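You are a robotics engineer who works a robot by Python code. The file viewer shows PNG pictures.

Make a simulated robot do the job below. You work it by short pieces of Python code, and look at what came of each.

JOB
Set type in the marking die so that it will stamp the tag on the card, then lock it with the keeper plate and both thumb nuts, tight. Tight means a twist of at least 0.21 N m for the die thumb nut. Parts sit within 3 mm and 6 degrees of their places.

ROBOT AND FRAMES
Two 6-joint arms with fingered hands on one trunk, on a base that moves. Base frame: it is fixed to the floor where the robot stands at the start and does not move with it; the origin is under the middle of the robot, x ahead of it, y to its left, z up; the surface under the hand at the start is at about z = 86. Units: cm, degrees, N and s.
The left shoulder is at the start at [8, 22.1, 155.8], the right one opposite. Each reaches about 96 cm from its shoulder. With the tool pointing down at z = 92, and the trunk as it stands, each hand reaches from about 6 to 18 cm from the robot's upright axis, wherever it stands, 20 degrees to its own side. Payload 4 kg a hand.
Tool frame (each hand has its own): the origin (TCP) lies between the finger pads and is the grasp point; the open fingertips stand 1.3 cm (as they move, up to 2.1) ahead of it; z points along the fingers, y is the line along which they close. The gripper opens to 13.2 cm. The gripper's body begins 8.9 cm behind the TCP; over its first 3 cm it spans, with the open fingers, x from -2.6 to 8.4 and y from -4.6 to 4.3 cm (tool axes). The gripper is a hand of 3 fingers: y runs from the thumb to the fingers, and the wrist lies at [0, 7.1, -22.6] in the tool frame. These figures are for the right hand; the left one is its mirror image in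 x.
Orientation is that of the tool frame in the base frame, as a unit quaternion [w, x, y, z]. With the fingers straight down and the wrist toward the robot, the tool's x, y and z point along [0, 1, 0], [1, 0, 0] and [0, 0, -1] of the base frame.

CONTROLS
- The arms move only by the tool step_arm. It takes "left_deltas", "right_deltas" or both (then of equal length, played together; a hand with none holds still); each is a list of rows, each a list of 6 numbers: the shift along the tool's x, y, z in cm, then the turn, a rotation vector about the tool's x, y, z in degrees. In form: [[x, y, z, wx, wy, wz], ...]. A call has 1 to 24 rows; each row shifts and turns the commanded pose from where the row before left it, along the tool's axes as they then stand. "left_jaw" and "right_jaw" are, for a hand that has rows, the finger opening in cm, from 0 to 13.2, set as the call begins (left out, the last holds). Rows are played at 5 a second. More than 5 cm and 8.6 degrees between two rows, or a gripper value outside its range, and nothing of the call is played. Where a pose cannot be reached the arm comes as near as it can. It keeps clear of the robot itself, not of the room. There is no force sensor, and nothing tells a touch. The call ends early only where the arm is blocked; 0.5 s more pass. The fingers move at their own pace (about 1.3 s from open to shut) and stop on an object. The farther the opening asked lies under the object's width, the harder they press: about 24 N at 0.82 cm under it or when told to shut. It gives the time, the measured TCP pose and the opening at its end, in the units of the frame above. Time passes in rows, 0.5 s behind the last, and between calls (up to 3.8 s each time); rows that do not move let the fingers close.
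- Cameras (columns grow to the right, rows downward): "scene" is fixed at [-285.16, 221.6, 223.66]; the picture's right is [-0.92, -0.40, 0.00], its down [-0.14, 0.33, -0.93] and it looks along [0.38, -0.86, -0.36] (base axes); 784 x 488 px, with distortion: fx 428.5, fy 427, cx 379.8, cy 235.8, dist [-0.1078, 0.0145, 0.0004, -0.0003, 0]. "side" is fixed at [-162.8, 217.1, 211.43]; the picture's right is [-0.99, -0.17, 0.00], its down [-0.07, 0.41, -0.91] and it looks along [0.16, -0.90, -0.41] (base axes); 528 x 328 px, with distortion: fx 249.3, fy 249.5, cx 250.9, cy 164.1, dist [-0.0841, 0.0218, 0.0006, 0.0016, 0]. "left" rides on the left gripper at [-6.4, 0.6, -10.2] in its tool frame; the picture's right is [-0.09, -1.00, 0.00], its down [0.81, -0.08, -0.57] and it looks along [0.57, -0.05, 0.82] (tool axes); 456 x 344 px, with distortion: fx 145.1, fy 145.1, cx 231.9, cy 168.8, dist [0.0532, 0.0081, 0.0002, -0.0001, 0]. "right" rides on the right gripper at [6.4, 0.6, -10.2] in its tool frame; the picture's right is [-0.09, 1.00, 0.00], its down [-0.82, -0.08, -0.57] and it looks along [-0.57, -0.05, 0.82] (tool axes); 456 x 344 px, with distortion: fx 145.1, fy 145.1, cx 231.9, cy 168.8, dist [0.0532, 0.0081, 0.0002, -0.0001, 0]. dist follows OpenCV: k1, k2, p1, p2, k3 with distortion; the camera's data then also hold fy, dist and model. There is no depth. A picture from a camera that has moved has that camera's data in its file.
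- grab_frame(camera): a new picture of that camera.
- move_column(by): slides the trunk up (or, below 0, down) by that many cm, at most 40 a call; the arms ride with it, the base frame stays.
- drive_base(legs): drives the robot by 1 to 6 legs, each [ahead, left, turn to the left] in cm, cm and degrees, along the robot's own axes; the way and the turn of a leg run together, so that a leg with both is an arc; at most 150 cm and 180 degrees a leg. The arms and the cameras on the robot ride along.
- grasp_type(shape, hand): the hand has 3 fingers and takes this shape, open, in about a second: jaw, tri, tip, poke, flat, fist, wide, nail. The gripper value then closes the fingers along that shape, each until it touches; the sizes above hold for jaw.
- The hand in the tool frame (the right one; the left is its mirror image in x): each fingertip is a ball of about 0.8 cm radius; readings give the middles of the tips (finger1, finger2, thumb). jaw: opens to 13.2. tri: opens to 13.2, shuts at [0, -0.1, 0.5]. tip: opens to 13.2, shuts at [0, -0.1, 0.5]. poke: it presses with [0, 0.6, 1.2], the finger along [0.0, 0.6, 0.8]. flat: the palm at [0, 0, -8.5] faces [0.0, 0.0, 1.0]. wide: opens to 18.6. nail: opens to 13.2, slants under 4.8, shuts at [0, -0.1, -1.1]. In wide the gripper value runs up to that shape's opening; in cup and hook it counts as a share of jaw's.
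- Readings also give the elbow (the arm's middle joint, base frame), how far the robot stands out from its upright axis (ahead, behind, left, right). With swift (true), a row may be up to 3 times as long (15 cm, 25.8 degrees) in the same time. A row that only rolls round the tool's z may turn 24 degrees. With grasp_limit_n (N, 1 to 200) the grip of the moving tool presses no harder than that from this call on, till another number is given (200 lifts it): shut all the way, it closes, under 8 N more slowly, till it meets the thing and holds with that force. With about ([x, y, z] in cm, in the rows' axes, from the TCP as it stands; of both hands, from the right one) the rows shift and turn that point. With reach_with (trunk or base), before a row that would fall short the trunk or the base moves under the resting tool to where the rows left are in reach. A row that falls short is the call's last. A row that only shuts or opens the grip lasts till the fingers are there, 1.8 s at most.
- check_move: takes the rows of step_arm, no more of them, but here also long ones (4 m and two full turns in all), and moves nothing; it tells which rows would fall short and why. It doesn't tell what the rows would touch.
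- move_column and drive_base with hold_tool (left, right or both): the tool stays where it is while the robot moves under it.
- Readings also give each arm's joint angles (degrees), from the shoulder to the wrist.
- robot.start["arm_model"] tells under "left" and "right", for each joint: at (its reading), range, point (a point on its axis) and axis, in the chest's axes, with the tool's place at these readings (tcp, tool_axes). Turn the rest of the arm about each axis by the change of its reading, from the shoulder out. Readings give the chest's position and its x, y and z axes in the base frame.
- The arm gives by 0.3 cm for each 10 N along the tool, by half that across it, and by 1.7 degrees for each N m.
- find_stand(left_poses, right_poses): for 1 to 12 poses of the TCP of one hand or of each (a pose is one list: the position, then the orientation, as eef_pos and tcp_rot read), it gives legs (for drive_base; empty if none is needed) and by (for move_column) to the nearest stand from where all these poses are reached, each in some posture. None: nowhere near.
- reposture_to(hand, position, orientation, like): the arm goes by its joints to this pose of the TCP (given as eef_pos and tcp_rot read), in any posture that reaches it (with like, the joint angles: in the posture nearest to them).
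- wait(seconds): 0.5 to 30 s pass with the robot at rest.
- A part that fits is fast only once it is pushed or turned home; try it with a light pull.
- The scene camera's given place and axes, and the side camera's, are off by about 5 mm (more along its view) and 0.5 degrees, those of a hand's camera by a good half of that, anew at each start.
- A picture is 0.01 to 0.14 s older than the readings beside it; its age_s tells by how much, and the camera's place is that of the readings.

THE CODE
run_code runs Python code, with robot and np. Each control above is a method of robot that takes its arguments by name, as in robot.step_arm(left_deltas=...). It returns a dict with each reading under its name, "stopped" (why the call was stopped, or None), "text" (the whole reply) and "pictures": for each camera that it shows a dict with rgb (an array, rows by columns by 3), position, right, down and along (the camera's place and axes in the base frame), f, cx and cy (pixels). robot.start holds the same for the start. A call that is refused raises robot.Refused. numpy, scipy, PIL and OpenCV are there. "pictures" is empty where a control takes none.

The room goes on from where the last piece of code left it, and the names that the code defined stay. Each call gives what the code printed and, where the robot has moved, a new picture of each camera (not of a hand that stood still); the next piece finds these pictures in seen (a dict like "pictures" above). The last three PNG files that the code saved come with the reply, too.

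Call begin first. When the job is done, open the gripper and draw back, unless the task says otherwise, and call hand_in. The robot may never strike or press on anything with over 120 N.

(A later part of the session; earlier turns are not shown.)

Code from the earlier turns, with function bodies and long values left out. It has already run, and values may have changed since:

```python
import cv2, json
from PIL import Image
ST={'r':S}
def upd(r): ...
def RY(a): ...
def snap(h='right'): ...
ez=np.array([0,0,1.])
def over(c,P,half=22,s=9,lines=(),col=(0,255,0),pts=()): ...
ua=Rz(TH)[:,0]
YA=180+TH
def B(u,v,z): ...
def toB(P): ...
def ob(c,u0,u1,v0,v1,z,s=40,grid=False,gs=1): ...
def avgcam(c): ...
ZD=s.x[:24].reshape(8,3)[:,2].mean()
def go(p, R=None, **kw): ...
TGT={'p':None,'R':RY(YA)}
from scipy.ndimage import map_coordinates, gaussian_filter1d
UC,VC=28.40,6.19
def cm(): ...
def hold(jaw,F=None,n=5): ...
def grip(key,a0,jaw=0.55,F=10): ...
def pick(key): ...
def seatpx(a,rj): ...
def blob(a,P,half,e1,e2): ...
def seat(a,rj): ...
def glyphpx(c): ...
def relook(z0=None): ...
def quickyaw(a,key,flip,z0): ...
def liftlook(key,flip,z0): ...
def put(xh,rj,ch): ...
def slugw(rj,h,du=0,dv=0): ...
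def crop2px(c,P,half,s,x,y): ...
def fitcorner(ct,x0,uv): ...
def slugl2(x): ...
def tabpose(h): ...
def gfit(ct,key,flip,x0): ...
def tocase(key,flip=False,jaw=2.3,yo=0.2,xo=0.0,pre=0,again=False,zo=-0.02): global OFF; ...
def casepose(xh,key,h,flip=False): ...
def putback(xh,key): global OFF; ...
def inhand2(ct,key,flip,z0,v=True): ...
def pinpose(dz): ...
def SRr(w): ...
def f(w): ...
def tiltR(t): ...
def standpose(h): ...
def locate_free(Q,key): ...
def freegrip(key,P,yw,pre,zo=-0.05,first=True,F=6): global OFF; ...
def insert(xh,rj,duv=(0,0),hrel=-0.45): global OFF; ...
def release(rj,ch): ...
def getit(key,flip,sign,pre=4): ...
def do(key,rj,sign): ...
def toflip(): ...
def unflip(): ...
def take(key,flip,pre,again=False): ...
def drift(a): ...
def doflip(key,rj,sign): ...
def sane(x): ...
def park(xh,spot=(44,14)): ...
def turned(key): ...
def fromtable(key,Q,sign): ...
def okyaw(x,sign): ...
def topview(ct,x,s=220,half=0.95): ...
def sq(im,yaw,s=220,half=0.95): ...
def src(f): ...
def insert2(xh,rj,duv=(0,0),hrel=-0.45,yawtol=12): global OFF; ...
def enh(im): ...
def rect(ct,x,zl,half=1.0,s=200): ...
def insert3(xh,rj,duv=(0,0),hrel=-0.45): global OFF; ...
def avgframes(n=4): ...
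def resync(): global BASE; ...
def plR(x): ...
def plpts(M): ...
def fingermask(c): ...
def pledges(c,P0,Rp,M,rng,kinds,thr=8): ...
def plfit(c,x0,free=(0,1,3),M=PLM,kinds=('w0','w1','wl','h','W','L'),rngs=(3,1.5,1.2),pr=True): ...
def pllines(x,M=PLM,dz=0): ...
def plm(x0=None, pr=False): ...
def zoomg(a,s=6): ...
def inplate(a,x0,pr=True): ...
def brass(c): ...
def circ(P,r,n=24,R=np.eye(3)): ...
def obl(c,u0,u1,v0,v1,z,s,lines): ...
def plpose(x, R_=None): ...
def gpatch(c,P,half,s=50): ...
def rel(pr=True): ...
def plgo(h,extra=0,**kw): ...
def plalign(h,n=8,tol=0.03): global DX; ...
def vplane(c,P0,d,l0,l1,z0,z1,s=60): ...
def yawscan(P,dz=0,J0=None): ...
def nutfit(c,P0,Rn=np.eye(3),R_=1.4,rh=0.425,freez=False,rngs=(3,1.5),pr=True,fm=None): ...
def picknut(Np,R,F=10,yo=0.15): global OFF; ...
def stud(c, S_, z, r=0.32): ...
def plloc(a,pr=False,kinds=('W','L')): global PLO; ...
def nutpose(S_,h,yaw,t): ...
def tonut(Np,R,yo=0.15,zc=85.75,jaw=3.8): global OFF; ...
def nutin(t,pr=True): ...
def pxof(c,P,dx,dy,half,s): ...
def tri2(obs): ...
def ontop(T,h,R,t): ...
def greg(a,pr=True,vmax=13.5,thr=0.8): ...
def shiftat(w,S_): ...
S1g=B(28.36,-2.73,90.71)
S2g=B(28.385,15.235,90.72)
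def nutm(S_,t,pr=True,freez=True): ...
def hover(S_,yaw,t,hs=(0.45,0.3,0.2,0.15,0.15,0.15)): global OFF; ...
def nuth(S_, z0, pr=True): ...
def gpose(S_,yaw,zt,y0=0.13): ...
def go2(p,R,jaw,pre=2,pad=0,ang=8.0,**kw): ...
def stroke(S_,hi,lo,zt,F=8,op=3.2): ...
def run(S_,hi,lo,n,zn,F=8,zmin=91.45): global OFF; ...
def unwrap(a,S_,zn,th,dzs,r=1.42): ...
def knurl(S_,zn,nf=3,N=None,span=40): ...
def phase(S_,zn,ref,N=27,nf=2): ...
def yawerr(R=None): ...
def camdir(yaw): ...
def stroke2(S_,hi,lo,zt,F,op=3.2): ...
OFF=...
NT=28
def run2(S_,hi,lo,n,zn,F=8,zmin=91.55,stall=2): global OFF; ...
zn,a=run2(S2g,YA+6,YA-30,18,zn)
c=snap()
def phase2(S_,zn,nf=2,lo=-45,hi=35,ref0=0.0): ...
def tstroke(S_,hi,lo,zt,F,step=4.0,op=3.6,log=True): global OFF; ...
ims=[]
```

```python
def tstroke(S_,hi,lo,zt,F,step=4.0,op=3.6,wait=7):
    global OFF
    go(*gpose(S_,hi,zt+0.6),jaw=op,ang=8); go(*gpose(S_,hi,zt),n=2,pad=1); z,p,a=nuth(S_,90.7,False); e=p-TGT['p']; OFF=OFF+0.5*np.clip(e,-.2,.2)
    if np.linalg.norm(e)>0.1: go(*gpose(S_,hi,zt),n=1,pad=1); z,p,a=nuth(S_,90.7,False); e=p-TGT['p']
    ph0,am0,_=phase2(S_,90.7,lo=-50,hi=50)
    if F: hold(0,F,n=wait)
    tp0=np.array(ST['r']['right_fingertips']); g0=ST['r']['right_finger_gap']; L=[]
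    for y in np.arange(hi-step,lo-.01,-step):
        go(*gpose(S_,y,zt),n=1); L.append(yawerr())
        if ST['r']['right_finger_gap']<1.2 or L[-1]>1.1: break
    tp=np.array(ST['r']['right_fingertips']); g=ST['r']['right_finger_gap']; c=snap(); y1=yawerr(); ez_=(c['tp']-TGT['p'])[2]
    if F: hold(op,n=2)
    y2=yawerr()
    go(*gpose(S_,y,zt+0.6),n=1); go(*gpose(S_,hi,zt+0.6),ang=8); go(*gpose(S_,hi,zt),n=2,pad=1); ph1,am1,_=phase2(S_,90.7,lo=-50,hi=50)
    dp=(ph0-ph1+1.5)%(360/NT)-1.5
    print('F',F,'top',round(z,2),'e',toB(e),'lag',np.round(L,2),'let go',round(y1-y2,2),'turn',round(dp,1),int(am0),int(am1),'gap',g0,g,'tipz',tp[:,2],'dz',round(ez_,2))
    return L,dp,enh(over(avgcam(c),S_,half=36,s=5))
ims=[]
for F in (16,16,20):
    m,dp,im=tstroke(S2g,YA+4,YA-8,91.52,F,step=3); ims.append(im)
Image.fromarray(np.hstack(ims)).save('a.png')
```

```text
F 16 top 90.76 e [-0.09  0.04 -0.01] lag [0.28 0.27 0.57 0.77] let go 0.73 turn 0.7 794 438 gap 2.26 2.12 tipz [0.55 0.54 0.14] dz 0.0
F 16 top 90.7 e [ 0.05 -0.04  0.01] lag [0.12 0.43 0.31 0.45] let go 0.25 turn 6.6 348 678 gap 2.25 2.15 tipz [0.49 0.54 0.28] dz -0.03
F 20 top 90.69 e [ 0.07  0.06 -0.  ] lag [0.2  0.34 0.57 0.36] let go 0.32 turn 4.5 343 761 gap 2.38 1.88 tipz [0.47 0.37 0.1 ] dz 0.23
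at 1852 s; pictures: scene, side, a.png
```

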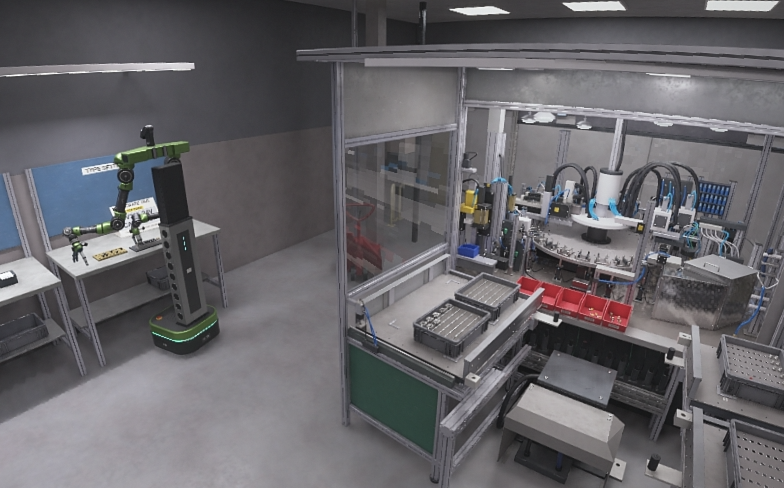

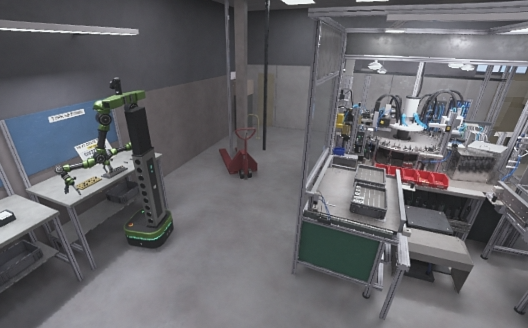

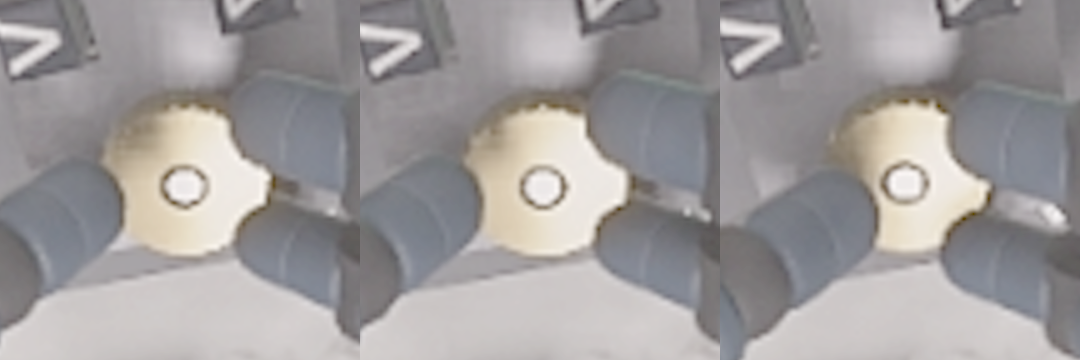

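```python
ims=[]
for F in (0,20,20,20):
    m,dp,im=tstroke(S2g,YA+4,YA-8,91.48,F,step=3,wait=6); ims.append(im)
Image.fromarray(np.hstack(ims[1:])).save('a.png')
```

```text
F 0 top 90.72 e [0.06 0.01 0.03] lag [0.04 0.02 0.25 0.36] let go 0.0 turn -0.4 458 477 gap 3.71 3.62 tipz [0.58 0.48 0.39] dz -0.05
F 20 top 90.74 e [ 0.01 -0.1   0.03] lag [0.12 0.27 0.25 0.29] let go 0.16 turn 0.2 490 692 gap 2.41 2.11 tipz [0.46 0.48 0.  ] dz 0.24
F 20 top 90.72 e [-0.    0.09  0.07] lag [-0.21  0.18  0.31  0.61] let go 0.57 turn 0.4 401 576 gap 2.48 2.14 tipz [0.45 0.41 0.07] dz 0.24
F 20 top 90.74 e [ 0.05 -0.12  0.02] lag [0.2  0.5  0.89 0.86] let go 0.83 turn -0.1 627 243 gap 2.75 2.75 tipz [0.44 0.36 0.4 ] dz -0.01
at 1892 s; pictures: scene, side, a.png
```

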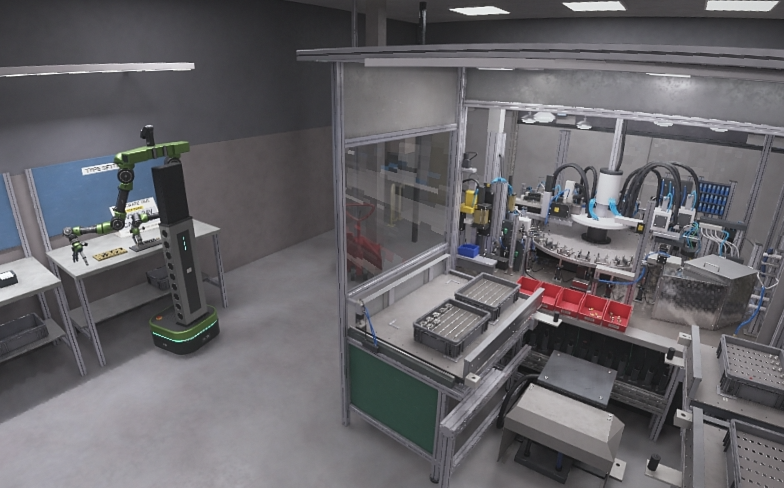

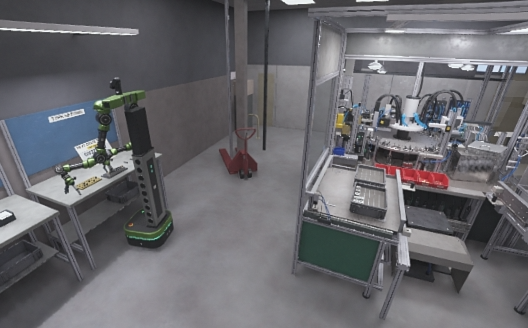

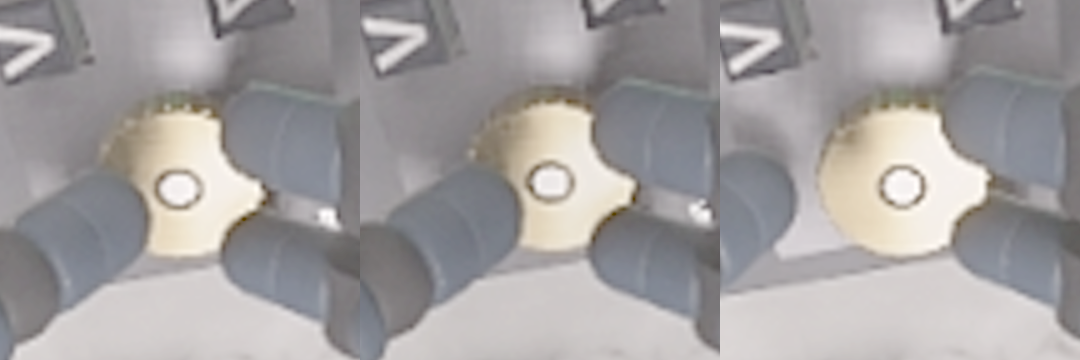

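```python
go(TGT['p']+[0,0,3.5],step=1.3); upd(robot.grasp_type(shape='nail',hand='right')); hold(3.3,n=6)
go(*gpose(S2g,YA+2,91.2),pad=1); z,p,a=nuth(S2g,90.7); OFF=OFF+0.5*(p-TGT['p'])
for zt in (90.4,90.1,89.95,89.85,89.75):
    go(*gpose(S2g,YA+2,zt),n=1,pad=1); z,p,a=nuth(S2g,90.7); print(zt,a['tips'][:,2],ST['r']['chest position'][0])
    if zt>90: OFF=OFF+0.5*(p-TGT['p'])
    elif (p-TGT['p'])[2]>0.1: break
Image.fromarray(enh(over(a,S2g,half=45,s=7))).save('a.png')
```

```text
nut top 90.72 side 0.03 err [-0.16 -0.05 -0.11] 3.35 [ 1.25 -1.19  0.02]
  nut top 90.72 side 0.02 err [ 0.01 -0.04 -0.14] 3.35 [ 1.25 -1.19  0.02]
90.4 [-1.09 -1.05 -1.21] 0.25
  nut top 90.71 side 0.04 err [-0.02 -0.08 -0.19] 3.35 [ 1.25 -1.19  0.02]
90.1 [-1.09 -1.05 -1.21] 0.24
  nut top 90.72 side 0.02 err [ 0.08 -0.06 -0.04] 3.35 [ 1.25 -1.19  0.02]
89.95 [-1.09 -1.05 -1.21] 0.23
  nut top 90.71 side 0.01 err [ 0.08 -0.03  0.07] 3.3 [ 1.25 -1.19  0.02]
89.85 [-1.09 -1.05 -1.21] 0.22
  nut top 90.71 side 0.02 err [ 0.08 -0.02  0.15] 3.29 [ 1.25 -1.19  0.02]
89.75 [-1.09 -1.05 -1.21] 0.2
at 1901 s; pictures: scene, right, side, a.png
```

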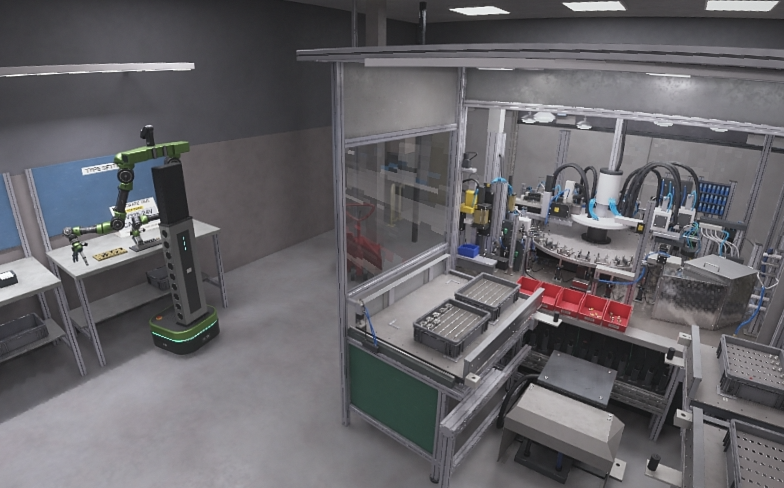

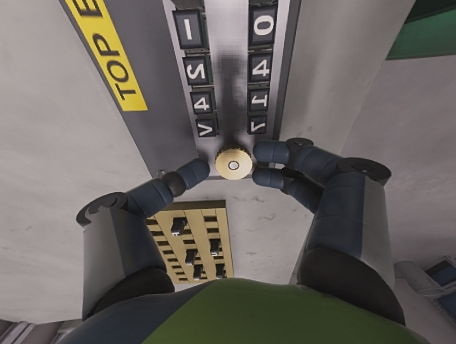

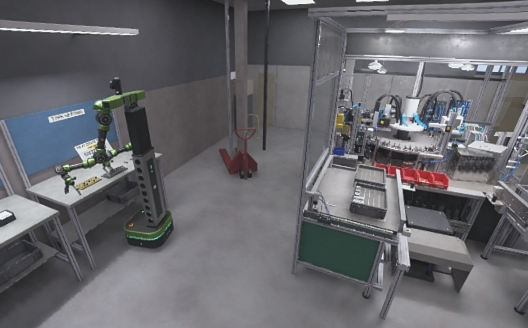

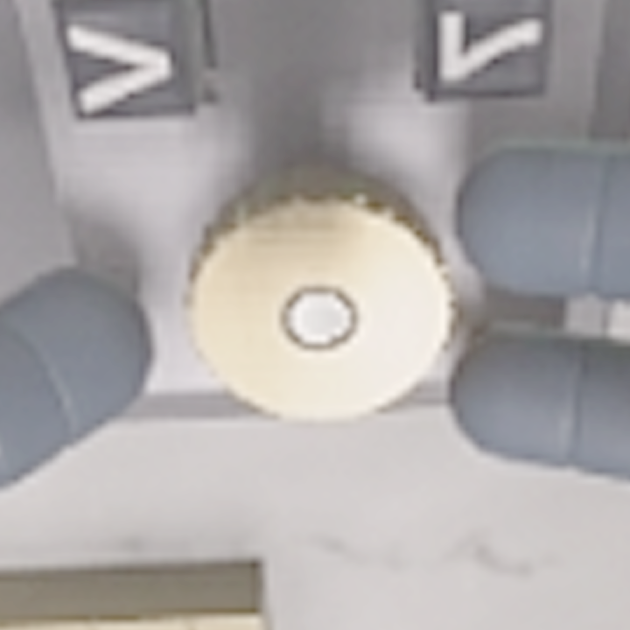

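```python
ims=[]
for F in (0,16,24,24):
    m,dp,im=tstroke(S2g,YA+3,YA-12,89.98,F,step=3,op=3.3,wait=6); ims.append(im)
Image.fromarray(np.hstack(ims[1:])).save('a.png')
```

```text
F 0 top 90.71 e [-0.02 -0.09  0.02] lag [ 0.06 -0.04  0.01 -0.11  0.06] let go 0.0 turn 0.2 759 386 gap 3.37 3.42 tipz [-1.09 -1.05 -1.2 ] dz -0.09
F 16 top 90.74 e [ 0.    0.05 -0.01] lag [-0.19  0.45  0.42  0.21  0.73] let go 0.92 turn 2.1 350 460 gap 2.13 1.96 tipz [-1.03 -1.09 -1.43] dz 0.17
F 24 top 90.71 e [ 0.01 -0.    0.  ] lag [0.22 0.13 0.58 0.21 0.32] let go 0.41 turn -1.2 223 679 gap 2.03 2.01 tipz [-1.04 -1.05 -1.57] dz 0.15
F 24 top 90.72 e [ 0.   -0.12 -0.01] lag [0.47 0.61 0.58 0.46 0.32] let go 0.57 turn 0.1 393 517 gap 2.04 1.98 tipz [-1.06 -1.   -1.47] dz 0.11
at 1943 s; pictures: scene, side, a.png
```

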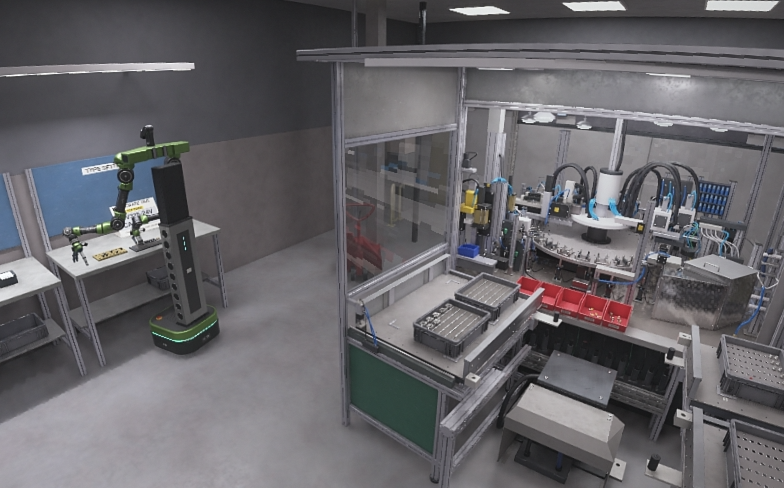

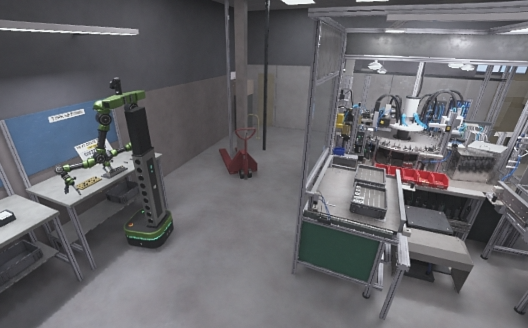

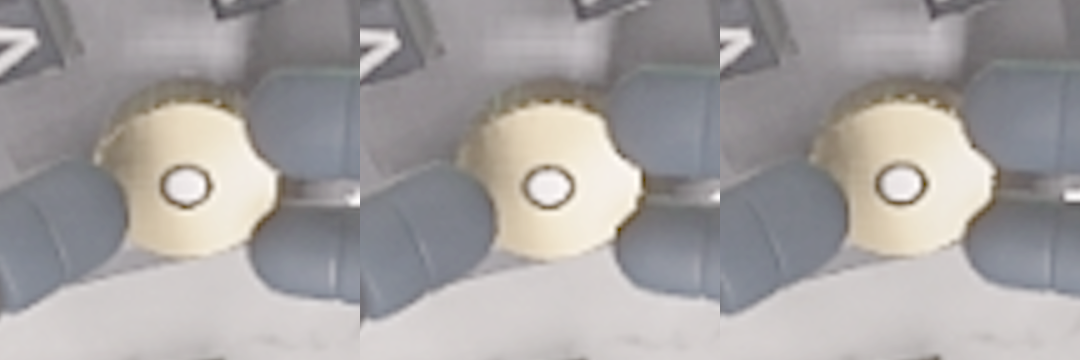

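```python
ims=[]
for F in (24,24,24):
    m,dp,im=tstroke(S2g,YA+3,YA-5,89.96,F,step=2,op=3.3,wait=6); ims.append(im)
Image.fromarray(np.hstack(ims)).save('a.png')
```

```text
F 24 top 90.7 e [ 0.16 -0.07 -0.04] lag [0.37 0.49 0.7  0.89] let go 0.73 turn 4.1 842 225 gap 2.05 1.91 tipz [-0.98 -1.12 -1.49] dz 0.23
F 24 top 90.69 e [0.02 0.04 0.02] lag [0.28 0.49 0.86 0.66] let go 0.83 turn 0.4 264 461 gap 1.97 1.97 tipz [-1.03 -1.1  -1.59] dz 0.26
F 24 top 90.7 e [ 0.05  0.07 -0.03] lag [0.2  0.33 0.45 0.57] let go 0.57 turn -0.8 370 446 gap 1.72 1.68 tipz [-1.06 -1.04 -1.32] dz -0.02
at 1973 s; pictures: scene, side, a.png
```

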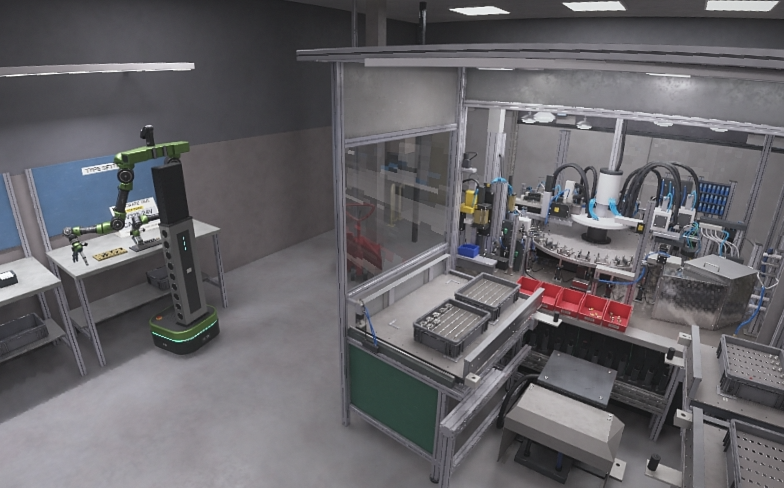

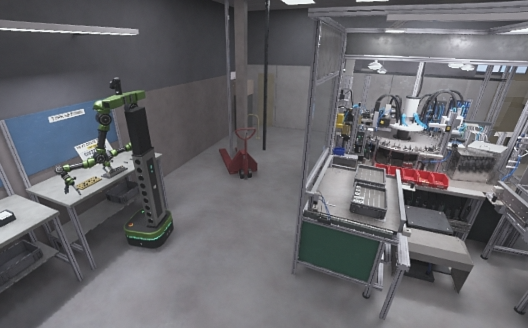

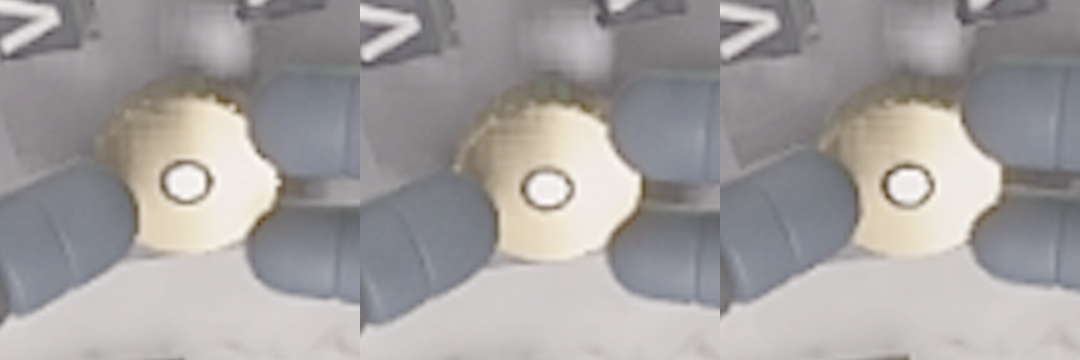

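```python
go(TGT['p']+[0,0,3.2],step=1.2); go(*gpose(S1g,YA+10,93.0),step=3,pad=1)
go(*gpose(S1g,YA+10,91.4),pad=1); z,p,a=nuth(S1g,90.67); OFF=OFF+0.6*(p-TGT['p'])
for zt in (90.7,90.4,90.2,90.05,89.95,89.85,89.75,89.65):
    go(*gpose(S1g,YA+10,zt),n=1,pad=1); z,p,a=nuth(S1g,90.67); print(zt,a['tips'][:,2],ST['r']['chest position'][0])
    if zt>90.1: OFF=OFF+0.5*(p-TGT['p'])
    elif (p-TGT['p'])[2]>0.12: break
Image.fromarray(enh(over(a,S1g,half=45,s=7))).save('a.png')
```

```text
nut top 90.68 side 0.04 err [-0.12 -0.01  0.  ] 3.32 [ 1.17 -1.18 -0.01]
  nut top 90.66 side 0.03 err [-0.03  0.01  0.03] 3.32 [ 1.17 -1.18 -0.01]
90.7 [-1.13 -1.09 -1.2 ] 0.16
  nut top 90.65 side 0.03 err [-0.06 -0.08  0.  ] 3.32 [ 1.17 -1.18 -0.01]
90.4 [-1.13 -1.09 -1.2 ] 0.16
  nut top 90.66 side 0.03 err [ 0.05 -0.06 -0.05] 3.32 [ 1.17 -1.18 -0.01]
90.2 [-1.13 -1.09 -1.2 ] 0.16
  nut top 90.69 side 0.03 err [ 0.1   0.05 -0.07] 3.32 [ 1.17 -1.18 -0.01]
90.05 [-1.13 -1.09 -1.2 ] 0.16
  nut top 90.69 side 0.03 err [ 0.1   0.08 -0.01] 3.32 [ 1.17 -1.18 -0.01]
89.95 [-1.13 -1.09 -1.2 ] 0.16
  nut top 90.63 side 0.02 err [0.09 0.05 0.03] 3.33 [ 1.17 -1.18 -0.01]
89.85 [-1.13 -1.09 -1.2 ] 0.16
  nut top 90.63 side 0.04 err [0.17 0.06 0.1 ] 3.36 [ 1.17 -1.18 -0.01]
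89.75 [-1.13 -1.09 -1.2 ] 0.16
  nut top 90.66 side 0.03 err [0.14 0.06 0.15] 3.4 [ 1.17 -1.18  0.  ]
89.65 [-1.13 -1.09 -1.27] 0.16
at 1981 s; pictures: scene, right, side, a.png
```

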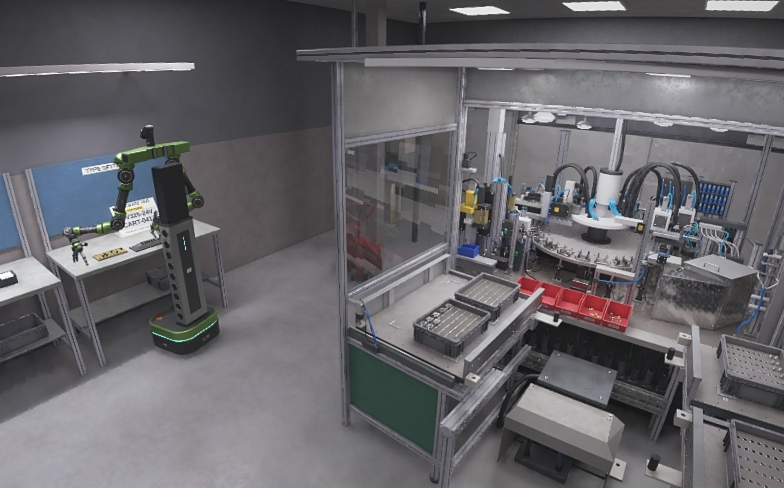

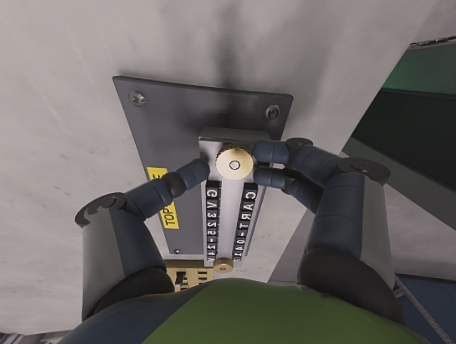

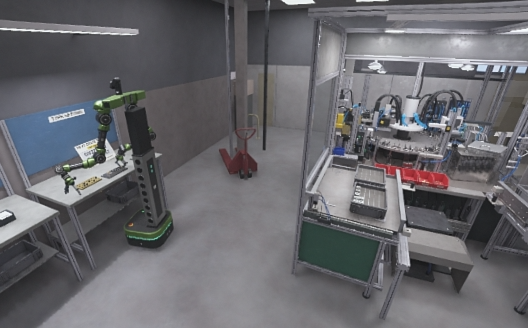

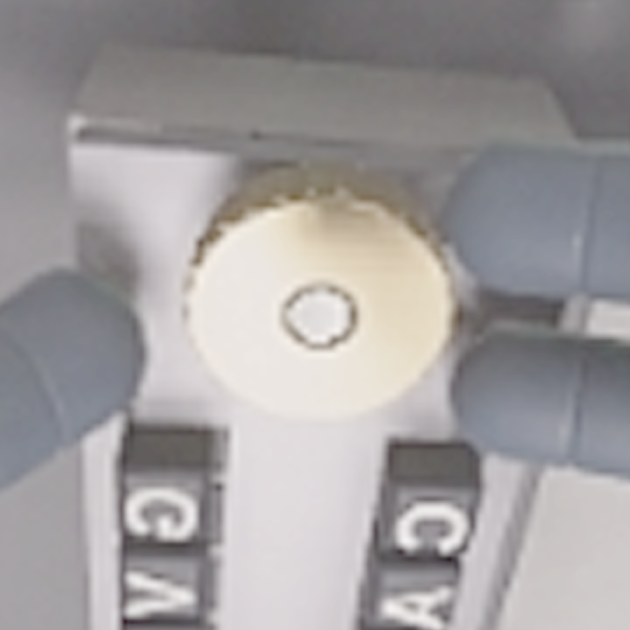

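```python
OFF=OFF+0.08*ua
ims=[]
for F in (0,14,18,24):
    m,dp,im=tstroke(S1g,YA+19,YA-1,89.92,F,step=4,op=3.3,wait=6); ims.append(im)
Image.fromarray(np.hstack(ims[1:])).save('a.png')
```

```text
F 0 top 90.67 e [-0.07  0.03 -0.09] lag [-0.17 -0.06 -0.11 -0.26 -0.16] let go 0.0 turn 0.2 766 993 gap 3.32 3.32 tipz [-1.13 -1.09 -1.22] dz 0.21
F 14 top 90.66 e [-0.03  0.01 -0.05] lag [0.32 0.27 0.13 0.32 0.49] let go 0.57 turn 7.2 615 767 gap 2.04 1.98 tipz [-1.05 -1.17 -1.4 ] dz 0.24
F 18 top 90.68 e [-0.04  0.08 -0.01] lag [0.4  0.43 0.29 0.48 0.49] let go 0.57 turn 8.5 1304 1014 gap 1.95 1.96 tipz [-1.   -1.05 -1.54] dz 0.22
F 24 top 90.65 e [-0.04 -0.02 -0.02] lag [0.64 0.75 0.78 0.73 0.9 ] let go 0.73 turn 2.0 829 885 gap 2.05 2.04 tipz [-1.   -0.96 -1.49] dz 0.29
at 2026 s; pictures: scene, right, side, a.png
```

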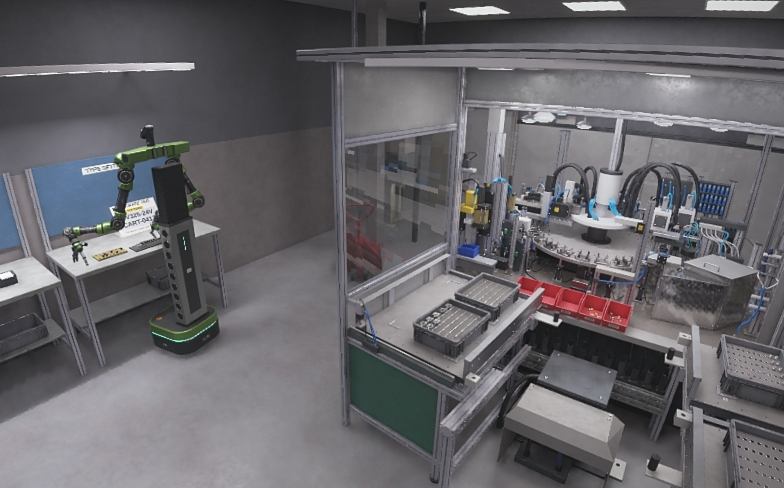

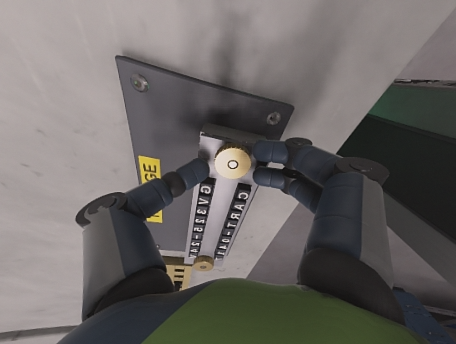

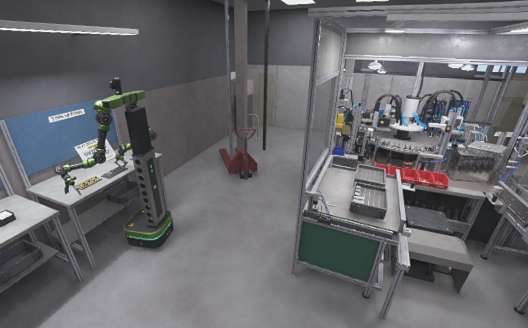

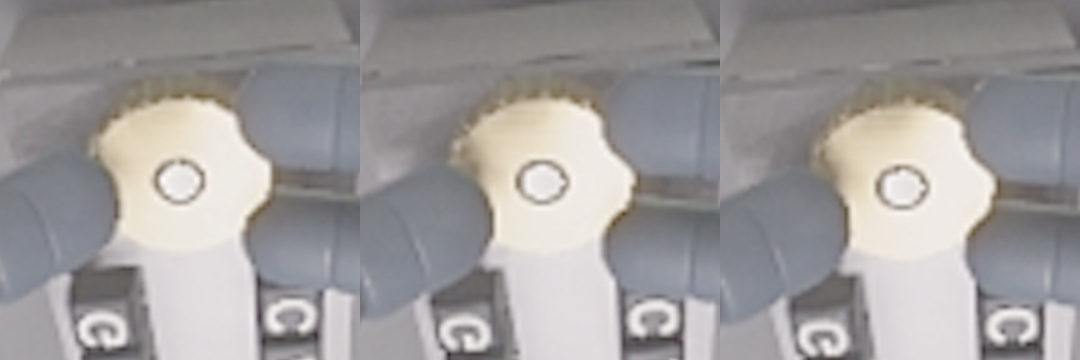

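```python
def check(S_,hi,zt,F=22,amp=9.0,op=3.3):
    global OFF
    go(*gpose(S_,hi+3,zt+0.6),jaw=op,ang=8); go(*gpose(S_,hi,zt),n=2,pad=1); z,p,a=nuth(S_,90.7,False); OFF=OFF+0.5*np.clip(p-TGT['p'],-.2,.2)
    go(*gpose(S_,hi,zt),n=1,pad=1); ph0=np.array([phase2(S_,90.7,lo=-50,hi=50) [:2] for i in range(2)]); y0=yawerr()
    hold(0,F,n=6); y1=yawerr(); L=[]
    for y in np.arange(hi-1.5,hi-amp-.01,-1.5):
        go(*gpose(S_,y,zt),n=1); L.append(yawerr())
    hold(op,n=2); y2=yawerr()
    go(*gpose(S_,y,zt+0.6),n=1); go(*gpose(S_,hi+3,zt+0.6),ang=8); go(*gpose(S_,hi,zt),n=2,pad=1); ph1=np.array([phase2(S_,90.7,lo=-50,hi=50)[:2] for i in range(2)])
    print('open',round(y0,2),'squeezed',round(y1,2),'turning',np.round(L,2),'let go',round(y2,2),'| nut turned',round((ph0[:,0].mean()-ph1[:,0].mean()+2)%(360/NT)-2,1),'top',round(z,2))
for k in range(2): check(S1g,YA+12,89.92)
```

```text
open 0.16 squeezed 0.16 turning [0.6  0.72 0.77 0.56 0.84 0.96] let go -0.09 | nut turned -0.6 top 90.63
open -0.09 squeezed -0.09 turning [0.28 0.65 0.44 0.49 0.2  0.48] let go 0.23 | nut turned 1.0 top 90.63
at 2049 s; pictures: scene, right, side
```

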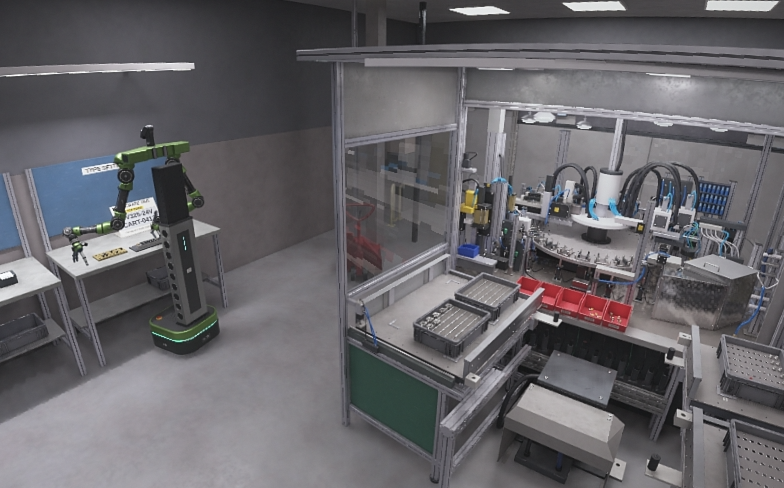

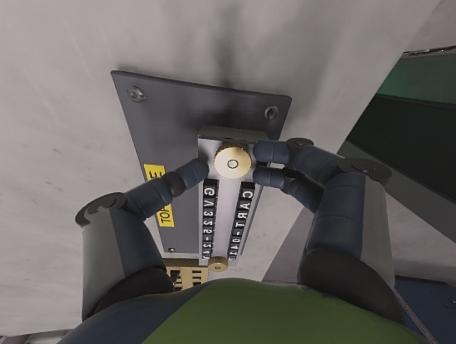

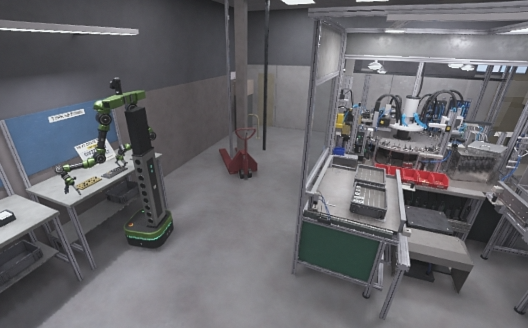

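```python
go(TGT['p']+[0,0,3.2],step=1.2); go(*gpose(S2g,YA+1,93.0),step=3,pad=1)
for zt in (91.4,90.8,90.5):
    go(*gpose(S2g,YA+1,zt),n=2,pad=1); z,p,a=nuth(S2g,90.7); OFF=OFF+0.6*(p-TGT['p'])
for k in range(3): check(S2g,YA+1,89.97)
```

```text
nut top 90.73 side 0.02 err [0.08 0.01 0.05] 3.33 [ 1.16 -1.21  0.04]
  nut top 90.65 side 0.04 err [ 0.06  0.11 -0.02] 3.33 [ 1.16 -1.21  0.04]
  nut top 90.7 side 0.03 err [ 0.02 -0.09  0.08] 3.33 [ 1.16 -1.21  0.04]
open -0.05 squeezed -0.05 turning [-0.01  0.43  0.63  0.73  0.83  0.86] let go 0.04 | nut turned 2.3 top 90.73
open 0.12 squeezed 0.12 turning [0.31 0.68 0.46 0.41 0.51 0.7 ] let go -0.12 | nut turned -1.4 top 90.7
open 0.12 squeezed 0.12 turning [0.24 0.43 0.53 0.57 0.76 0.93] let go -0.06 | nut turned -1.0 top 90.71
at 2088 s; pictures: scene, right, side
```

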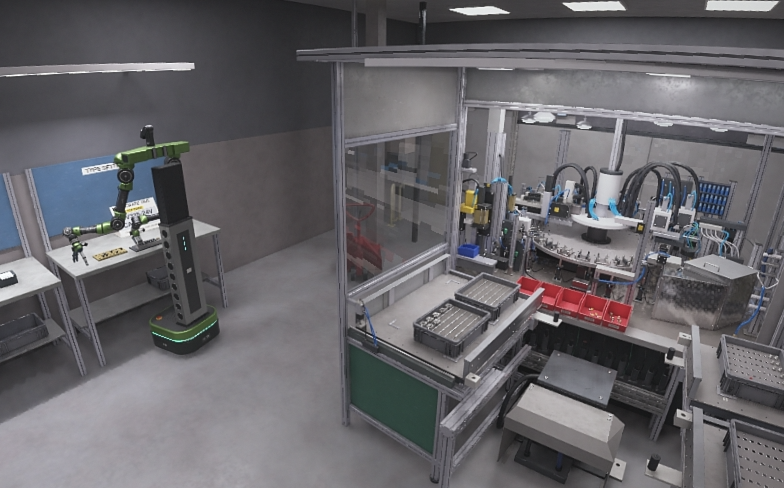

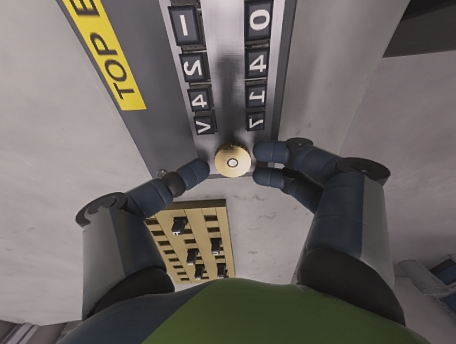

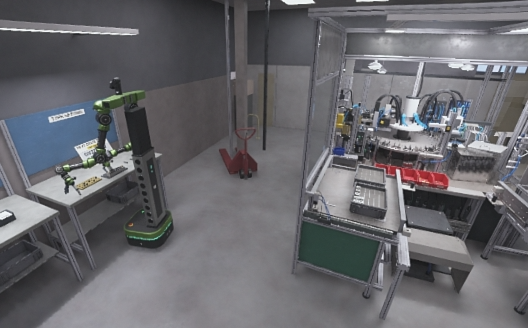

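```python
go(TGT['p']+[0,0,4.0],step=1.2); upd(robot.grasp_type(shape='jaw',hand='right')); hold(13.2,200,n=3)
FV=[]
for v_ in (17.5,11.0,4.5):
    go(B(UC,v_,94.5),RY(YA),pad=3); FV.append(avgcam(avgframes(3))); print(greg(FV[-1],True))
i0=ob(FV[0],24.5,32.3,8.5,17.8,ZD+1.45,s=48); i1=ob(FV[1],24.5,32.3,2.5,8.5,ZD+1.45,s=48); i2=ob(FV[2],24.5,32.3,-5.3,2.5,ZD+1.45,s=48)
comp=np.hstack([i0,i1,i2]); Image.fromarray(np.vstack([comp,comp[:,::-1]])).save('a.png')
go(B(37,32,98),RY(YA),pad=2); a=avgcam(avgframes(2)); Image.fromarray(ob(a,27,46,21,51,88.8,s=30)).save('b.png')
go(B(46,-10,104),RY(YA-70),pad=2); c=snap(); Image.fromarray(cv2.resize(c['rgb'][::-1,::-1],None,fx=2,fy=2,interpolation=cv2.INTER_CUBIC)).save('c.png')
```

```text
glyphs [(0, 0), (0, 1), (1, 0), (1, 1)] [-0.03  0.07 -0.01  0.07] rms 0.011
[-0.03  0.07 -0.01  0.07]
  glyphs [(0, 0), (0, 1), (0, 2), (0, 3), (0, 4), (0, 5), (0, 6), (1, 0), (1, 1), (1, 2), (1, 3), (1, 4), (1, 5)] [-0.04  0.04  0.22 -0.05] rms 0.024
[-0.04  0.04  0.22 -0.05]
  glyphs [(0, 1), (0, 2), (0, 3), (0, 4), (0, 5), (0, 6), (0, 7), (0, 8), (1, 1), (1, 2), (1, 3), (1, 4), (1, 5), (1, 6), (1, 7), (1, 8)] [ 0.04 -0.03  0.07  0.07] rms 0.035
[ 0.04 -0.03  0.07  0.07]
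at 2100 s; pictures: scene, right, side, a.png, b.png, c.png
```

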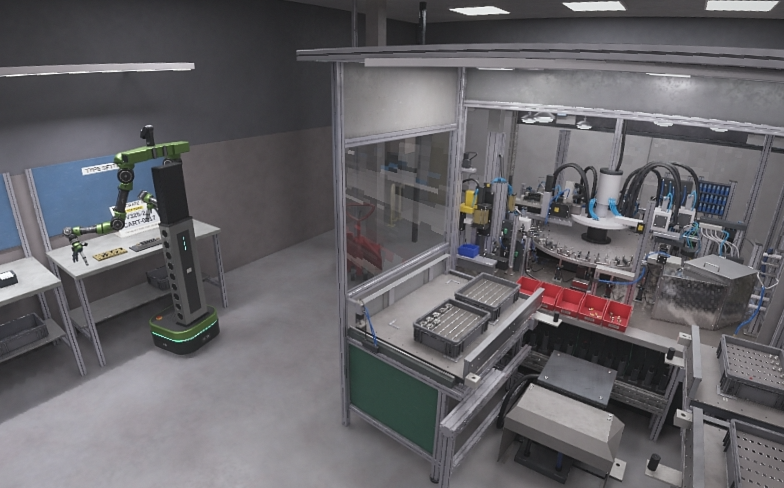

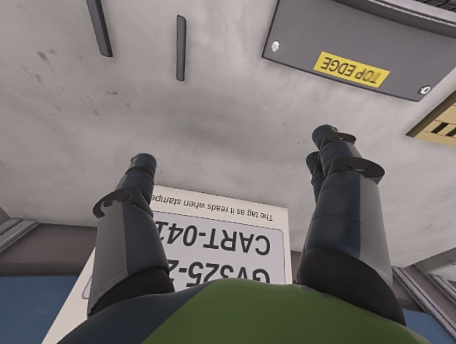

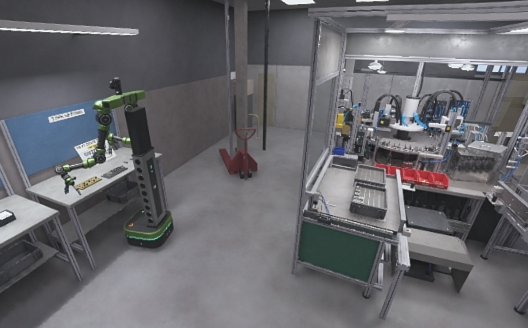

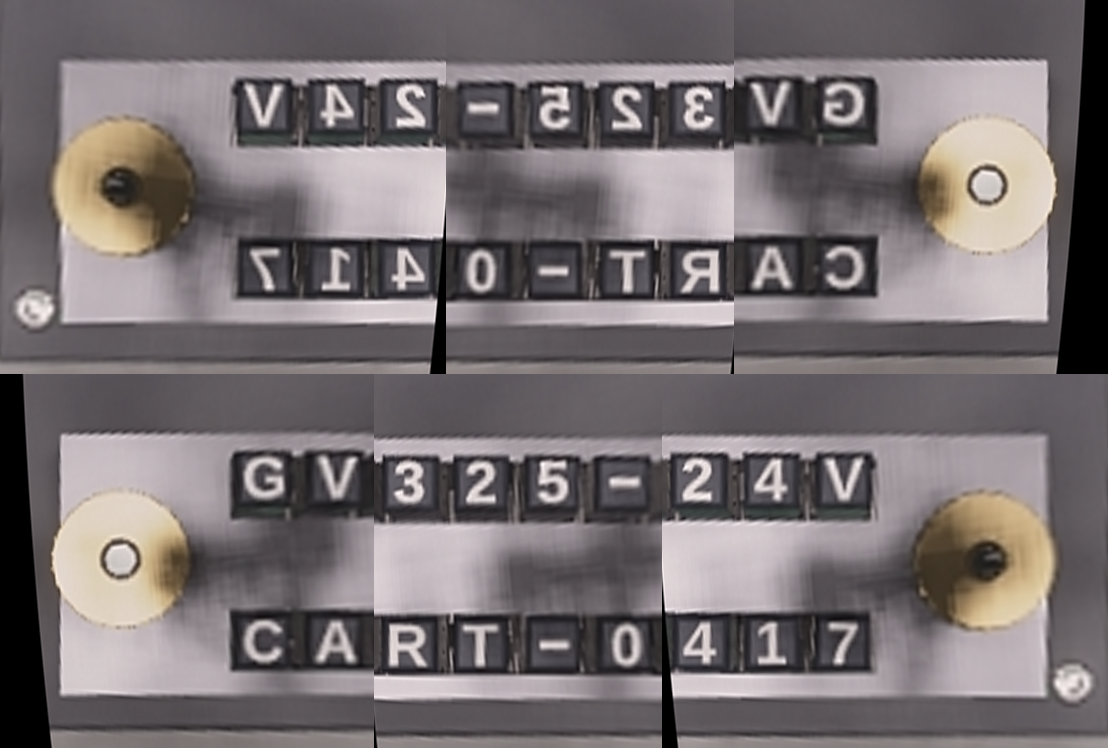

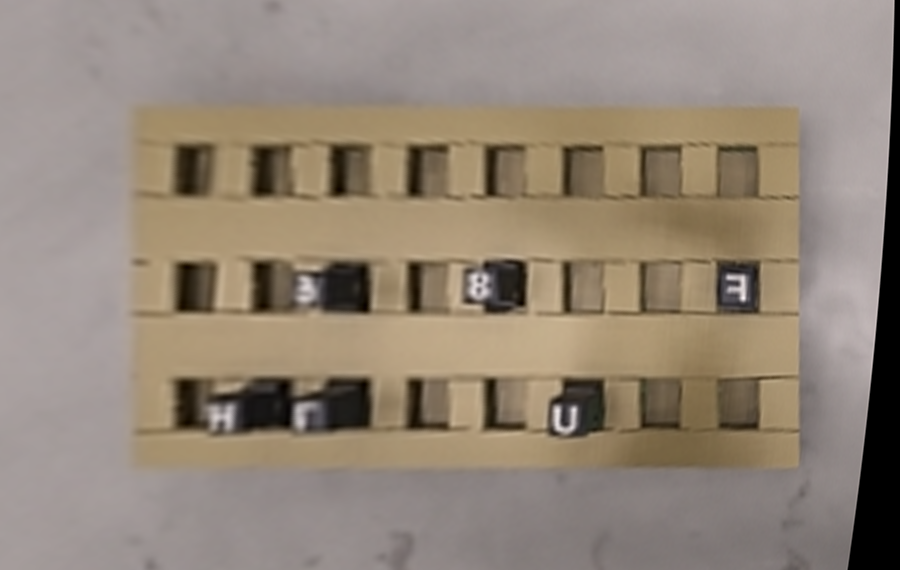

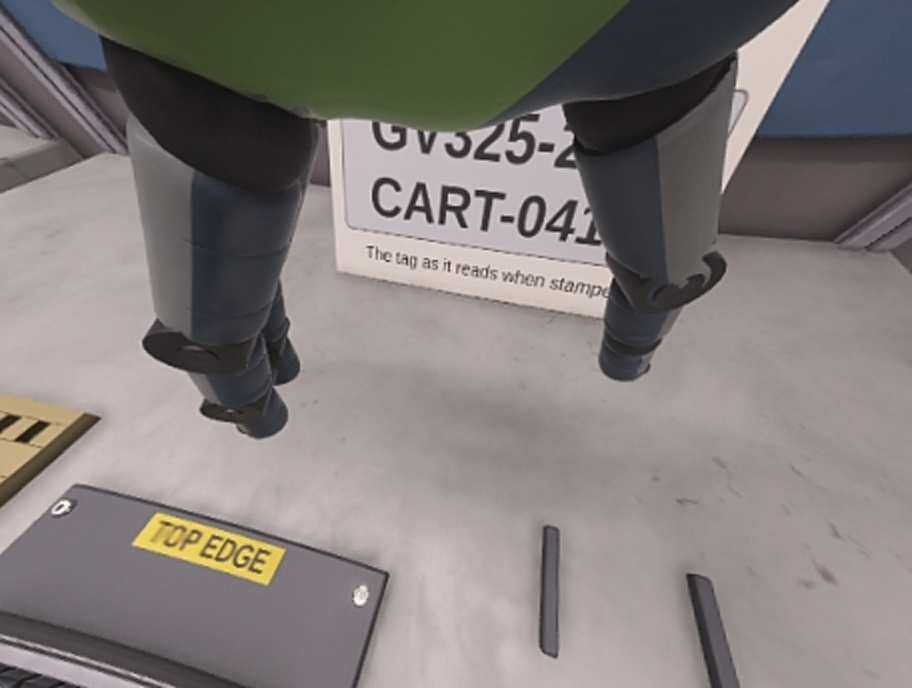

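```python
go(B(34,-22,106),RY(YA-50),pad=2)
r=upd(robot.wait(seconds=2)); print(r['right_eef_pos'],r['right_finger_gap'],r['left_eef_pos'],r['left_finger_gap'])
```

```text
[28.46, -28.44, 106.13] 13.13 [28.34, 60.33, 95.46] 13.22
at 2104 s; pictures: scene, right, side
```

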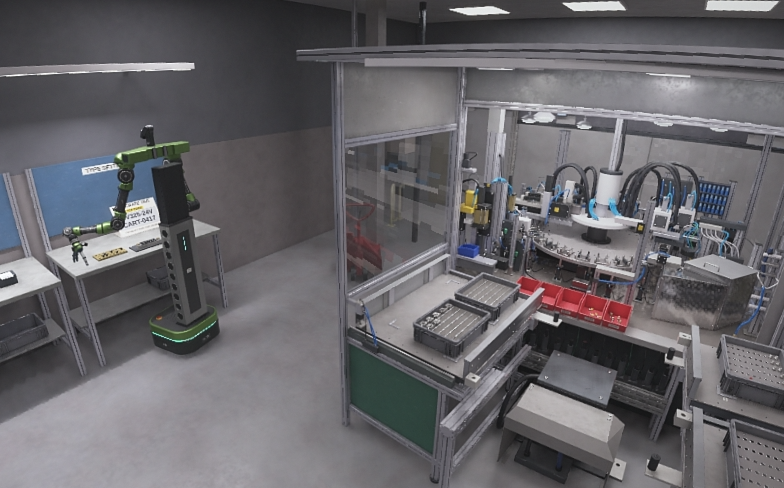

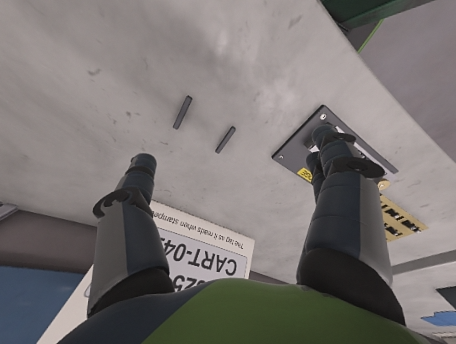

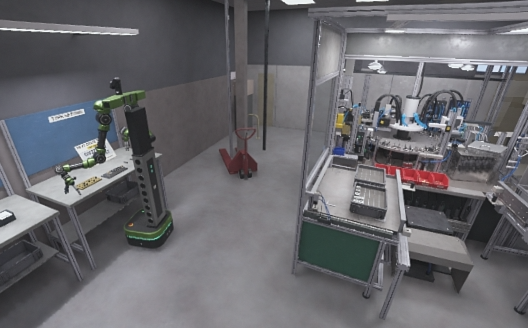

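Request:
hand_in()

```text
Handed in.
```

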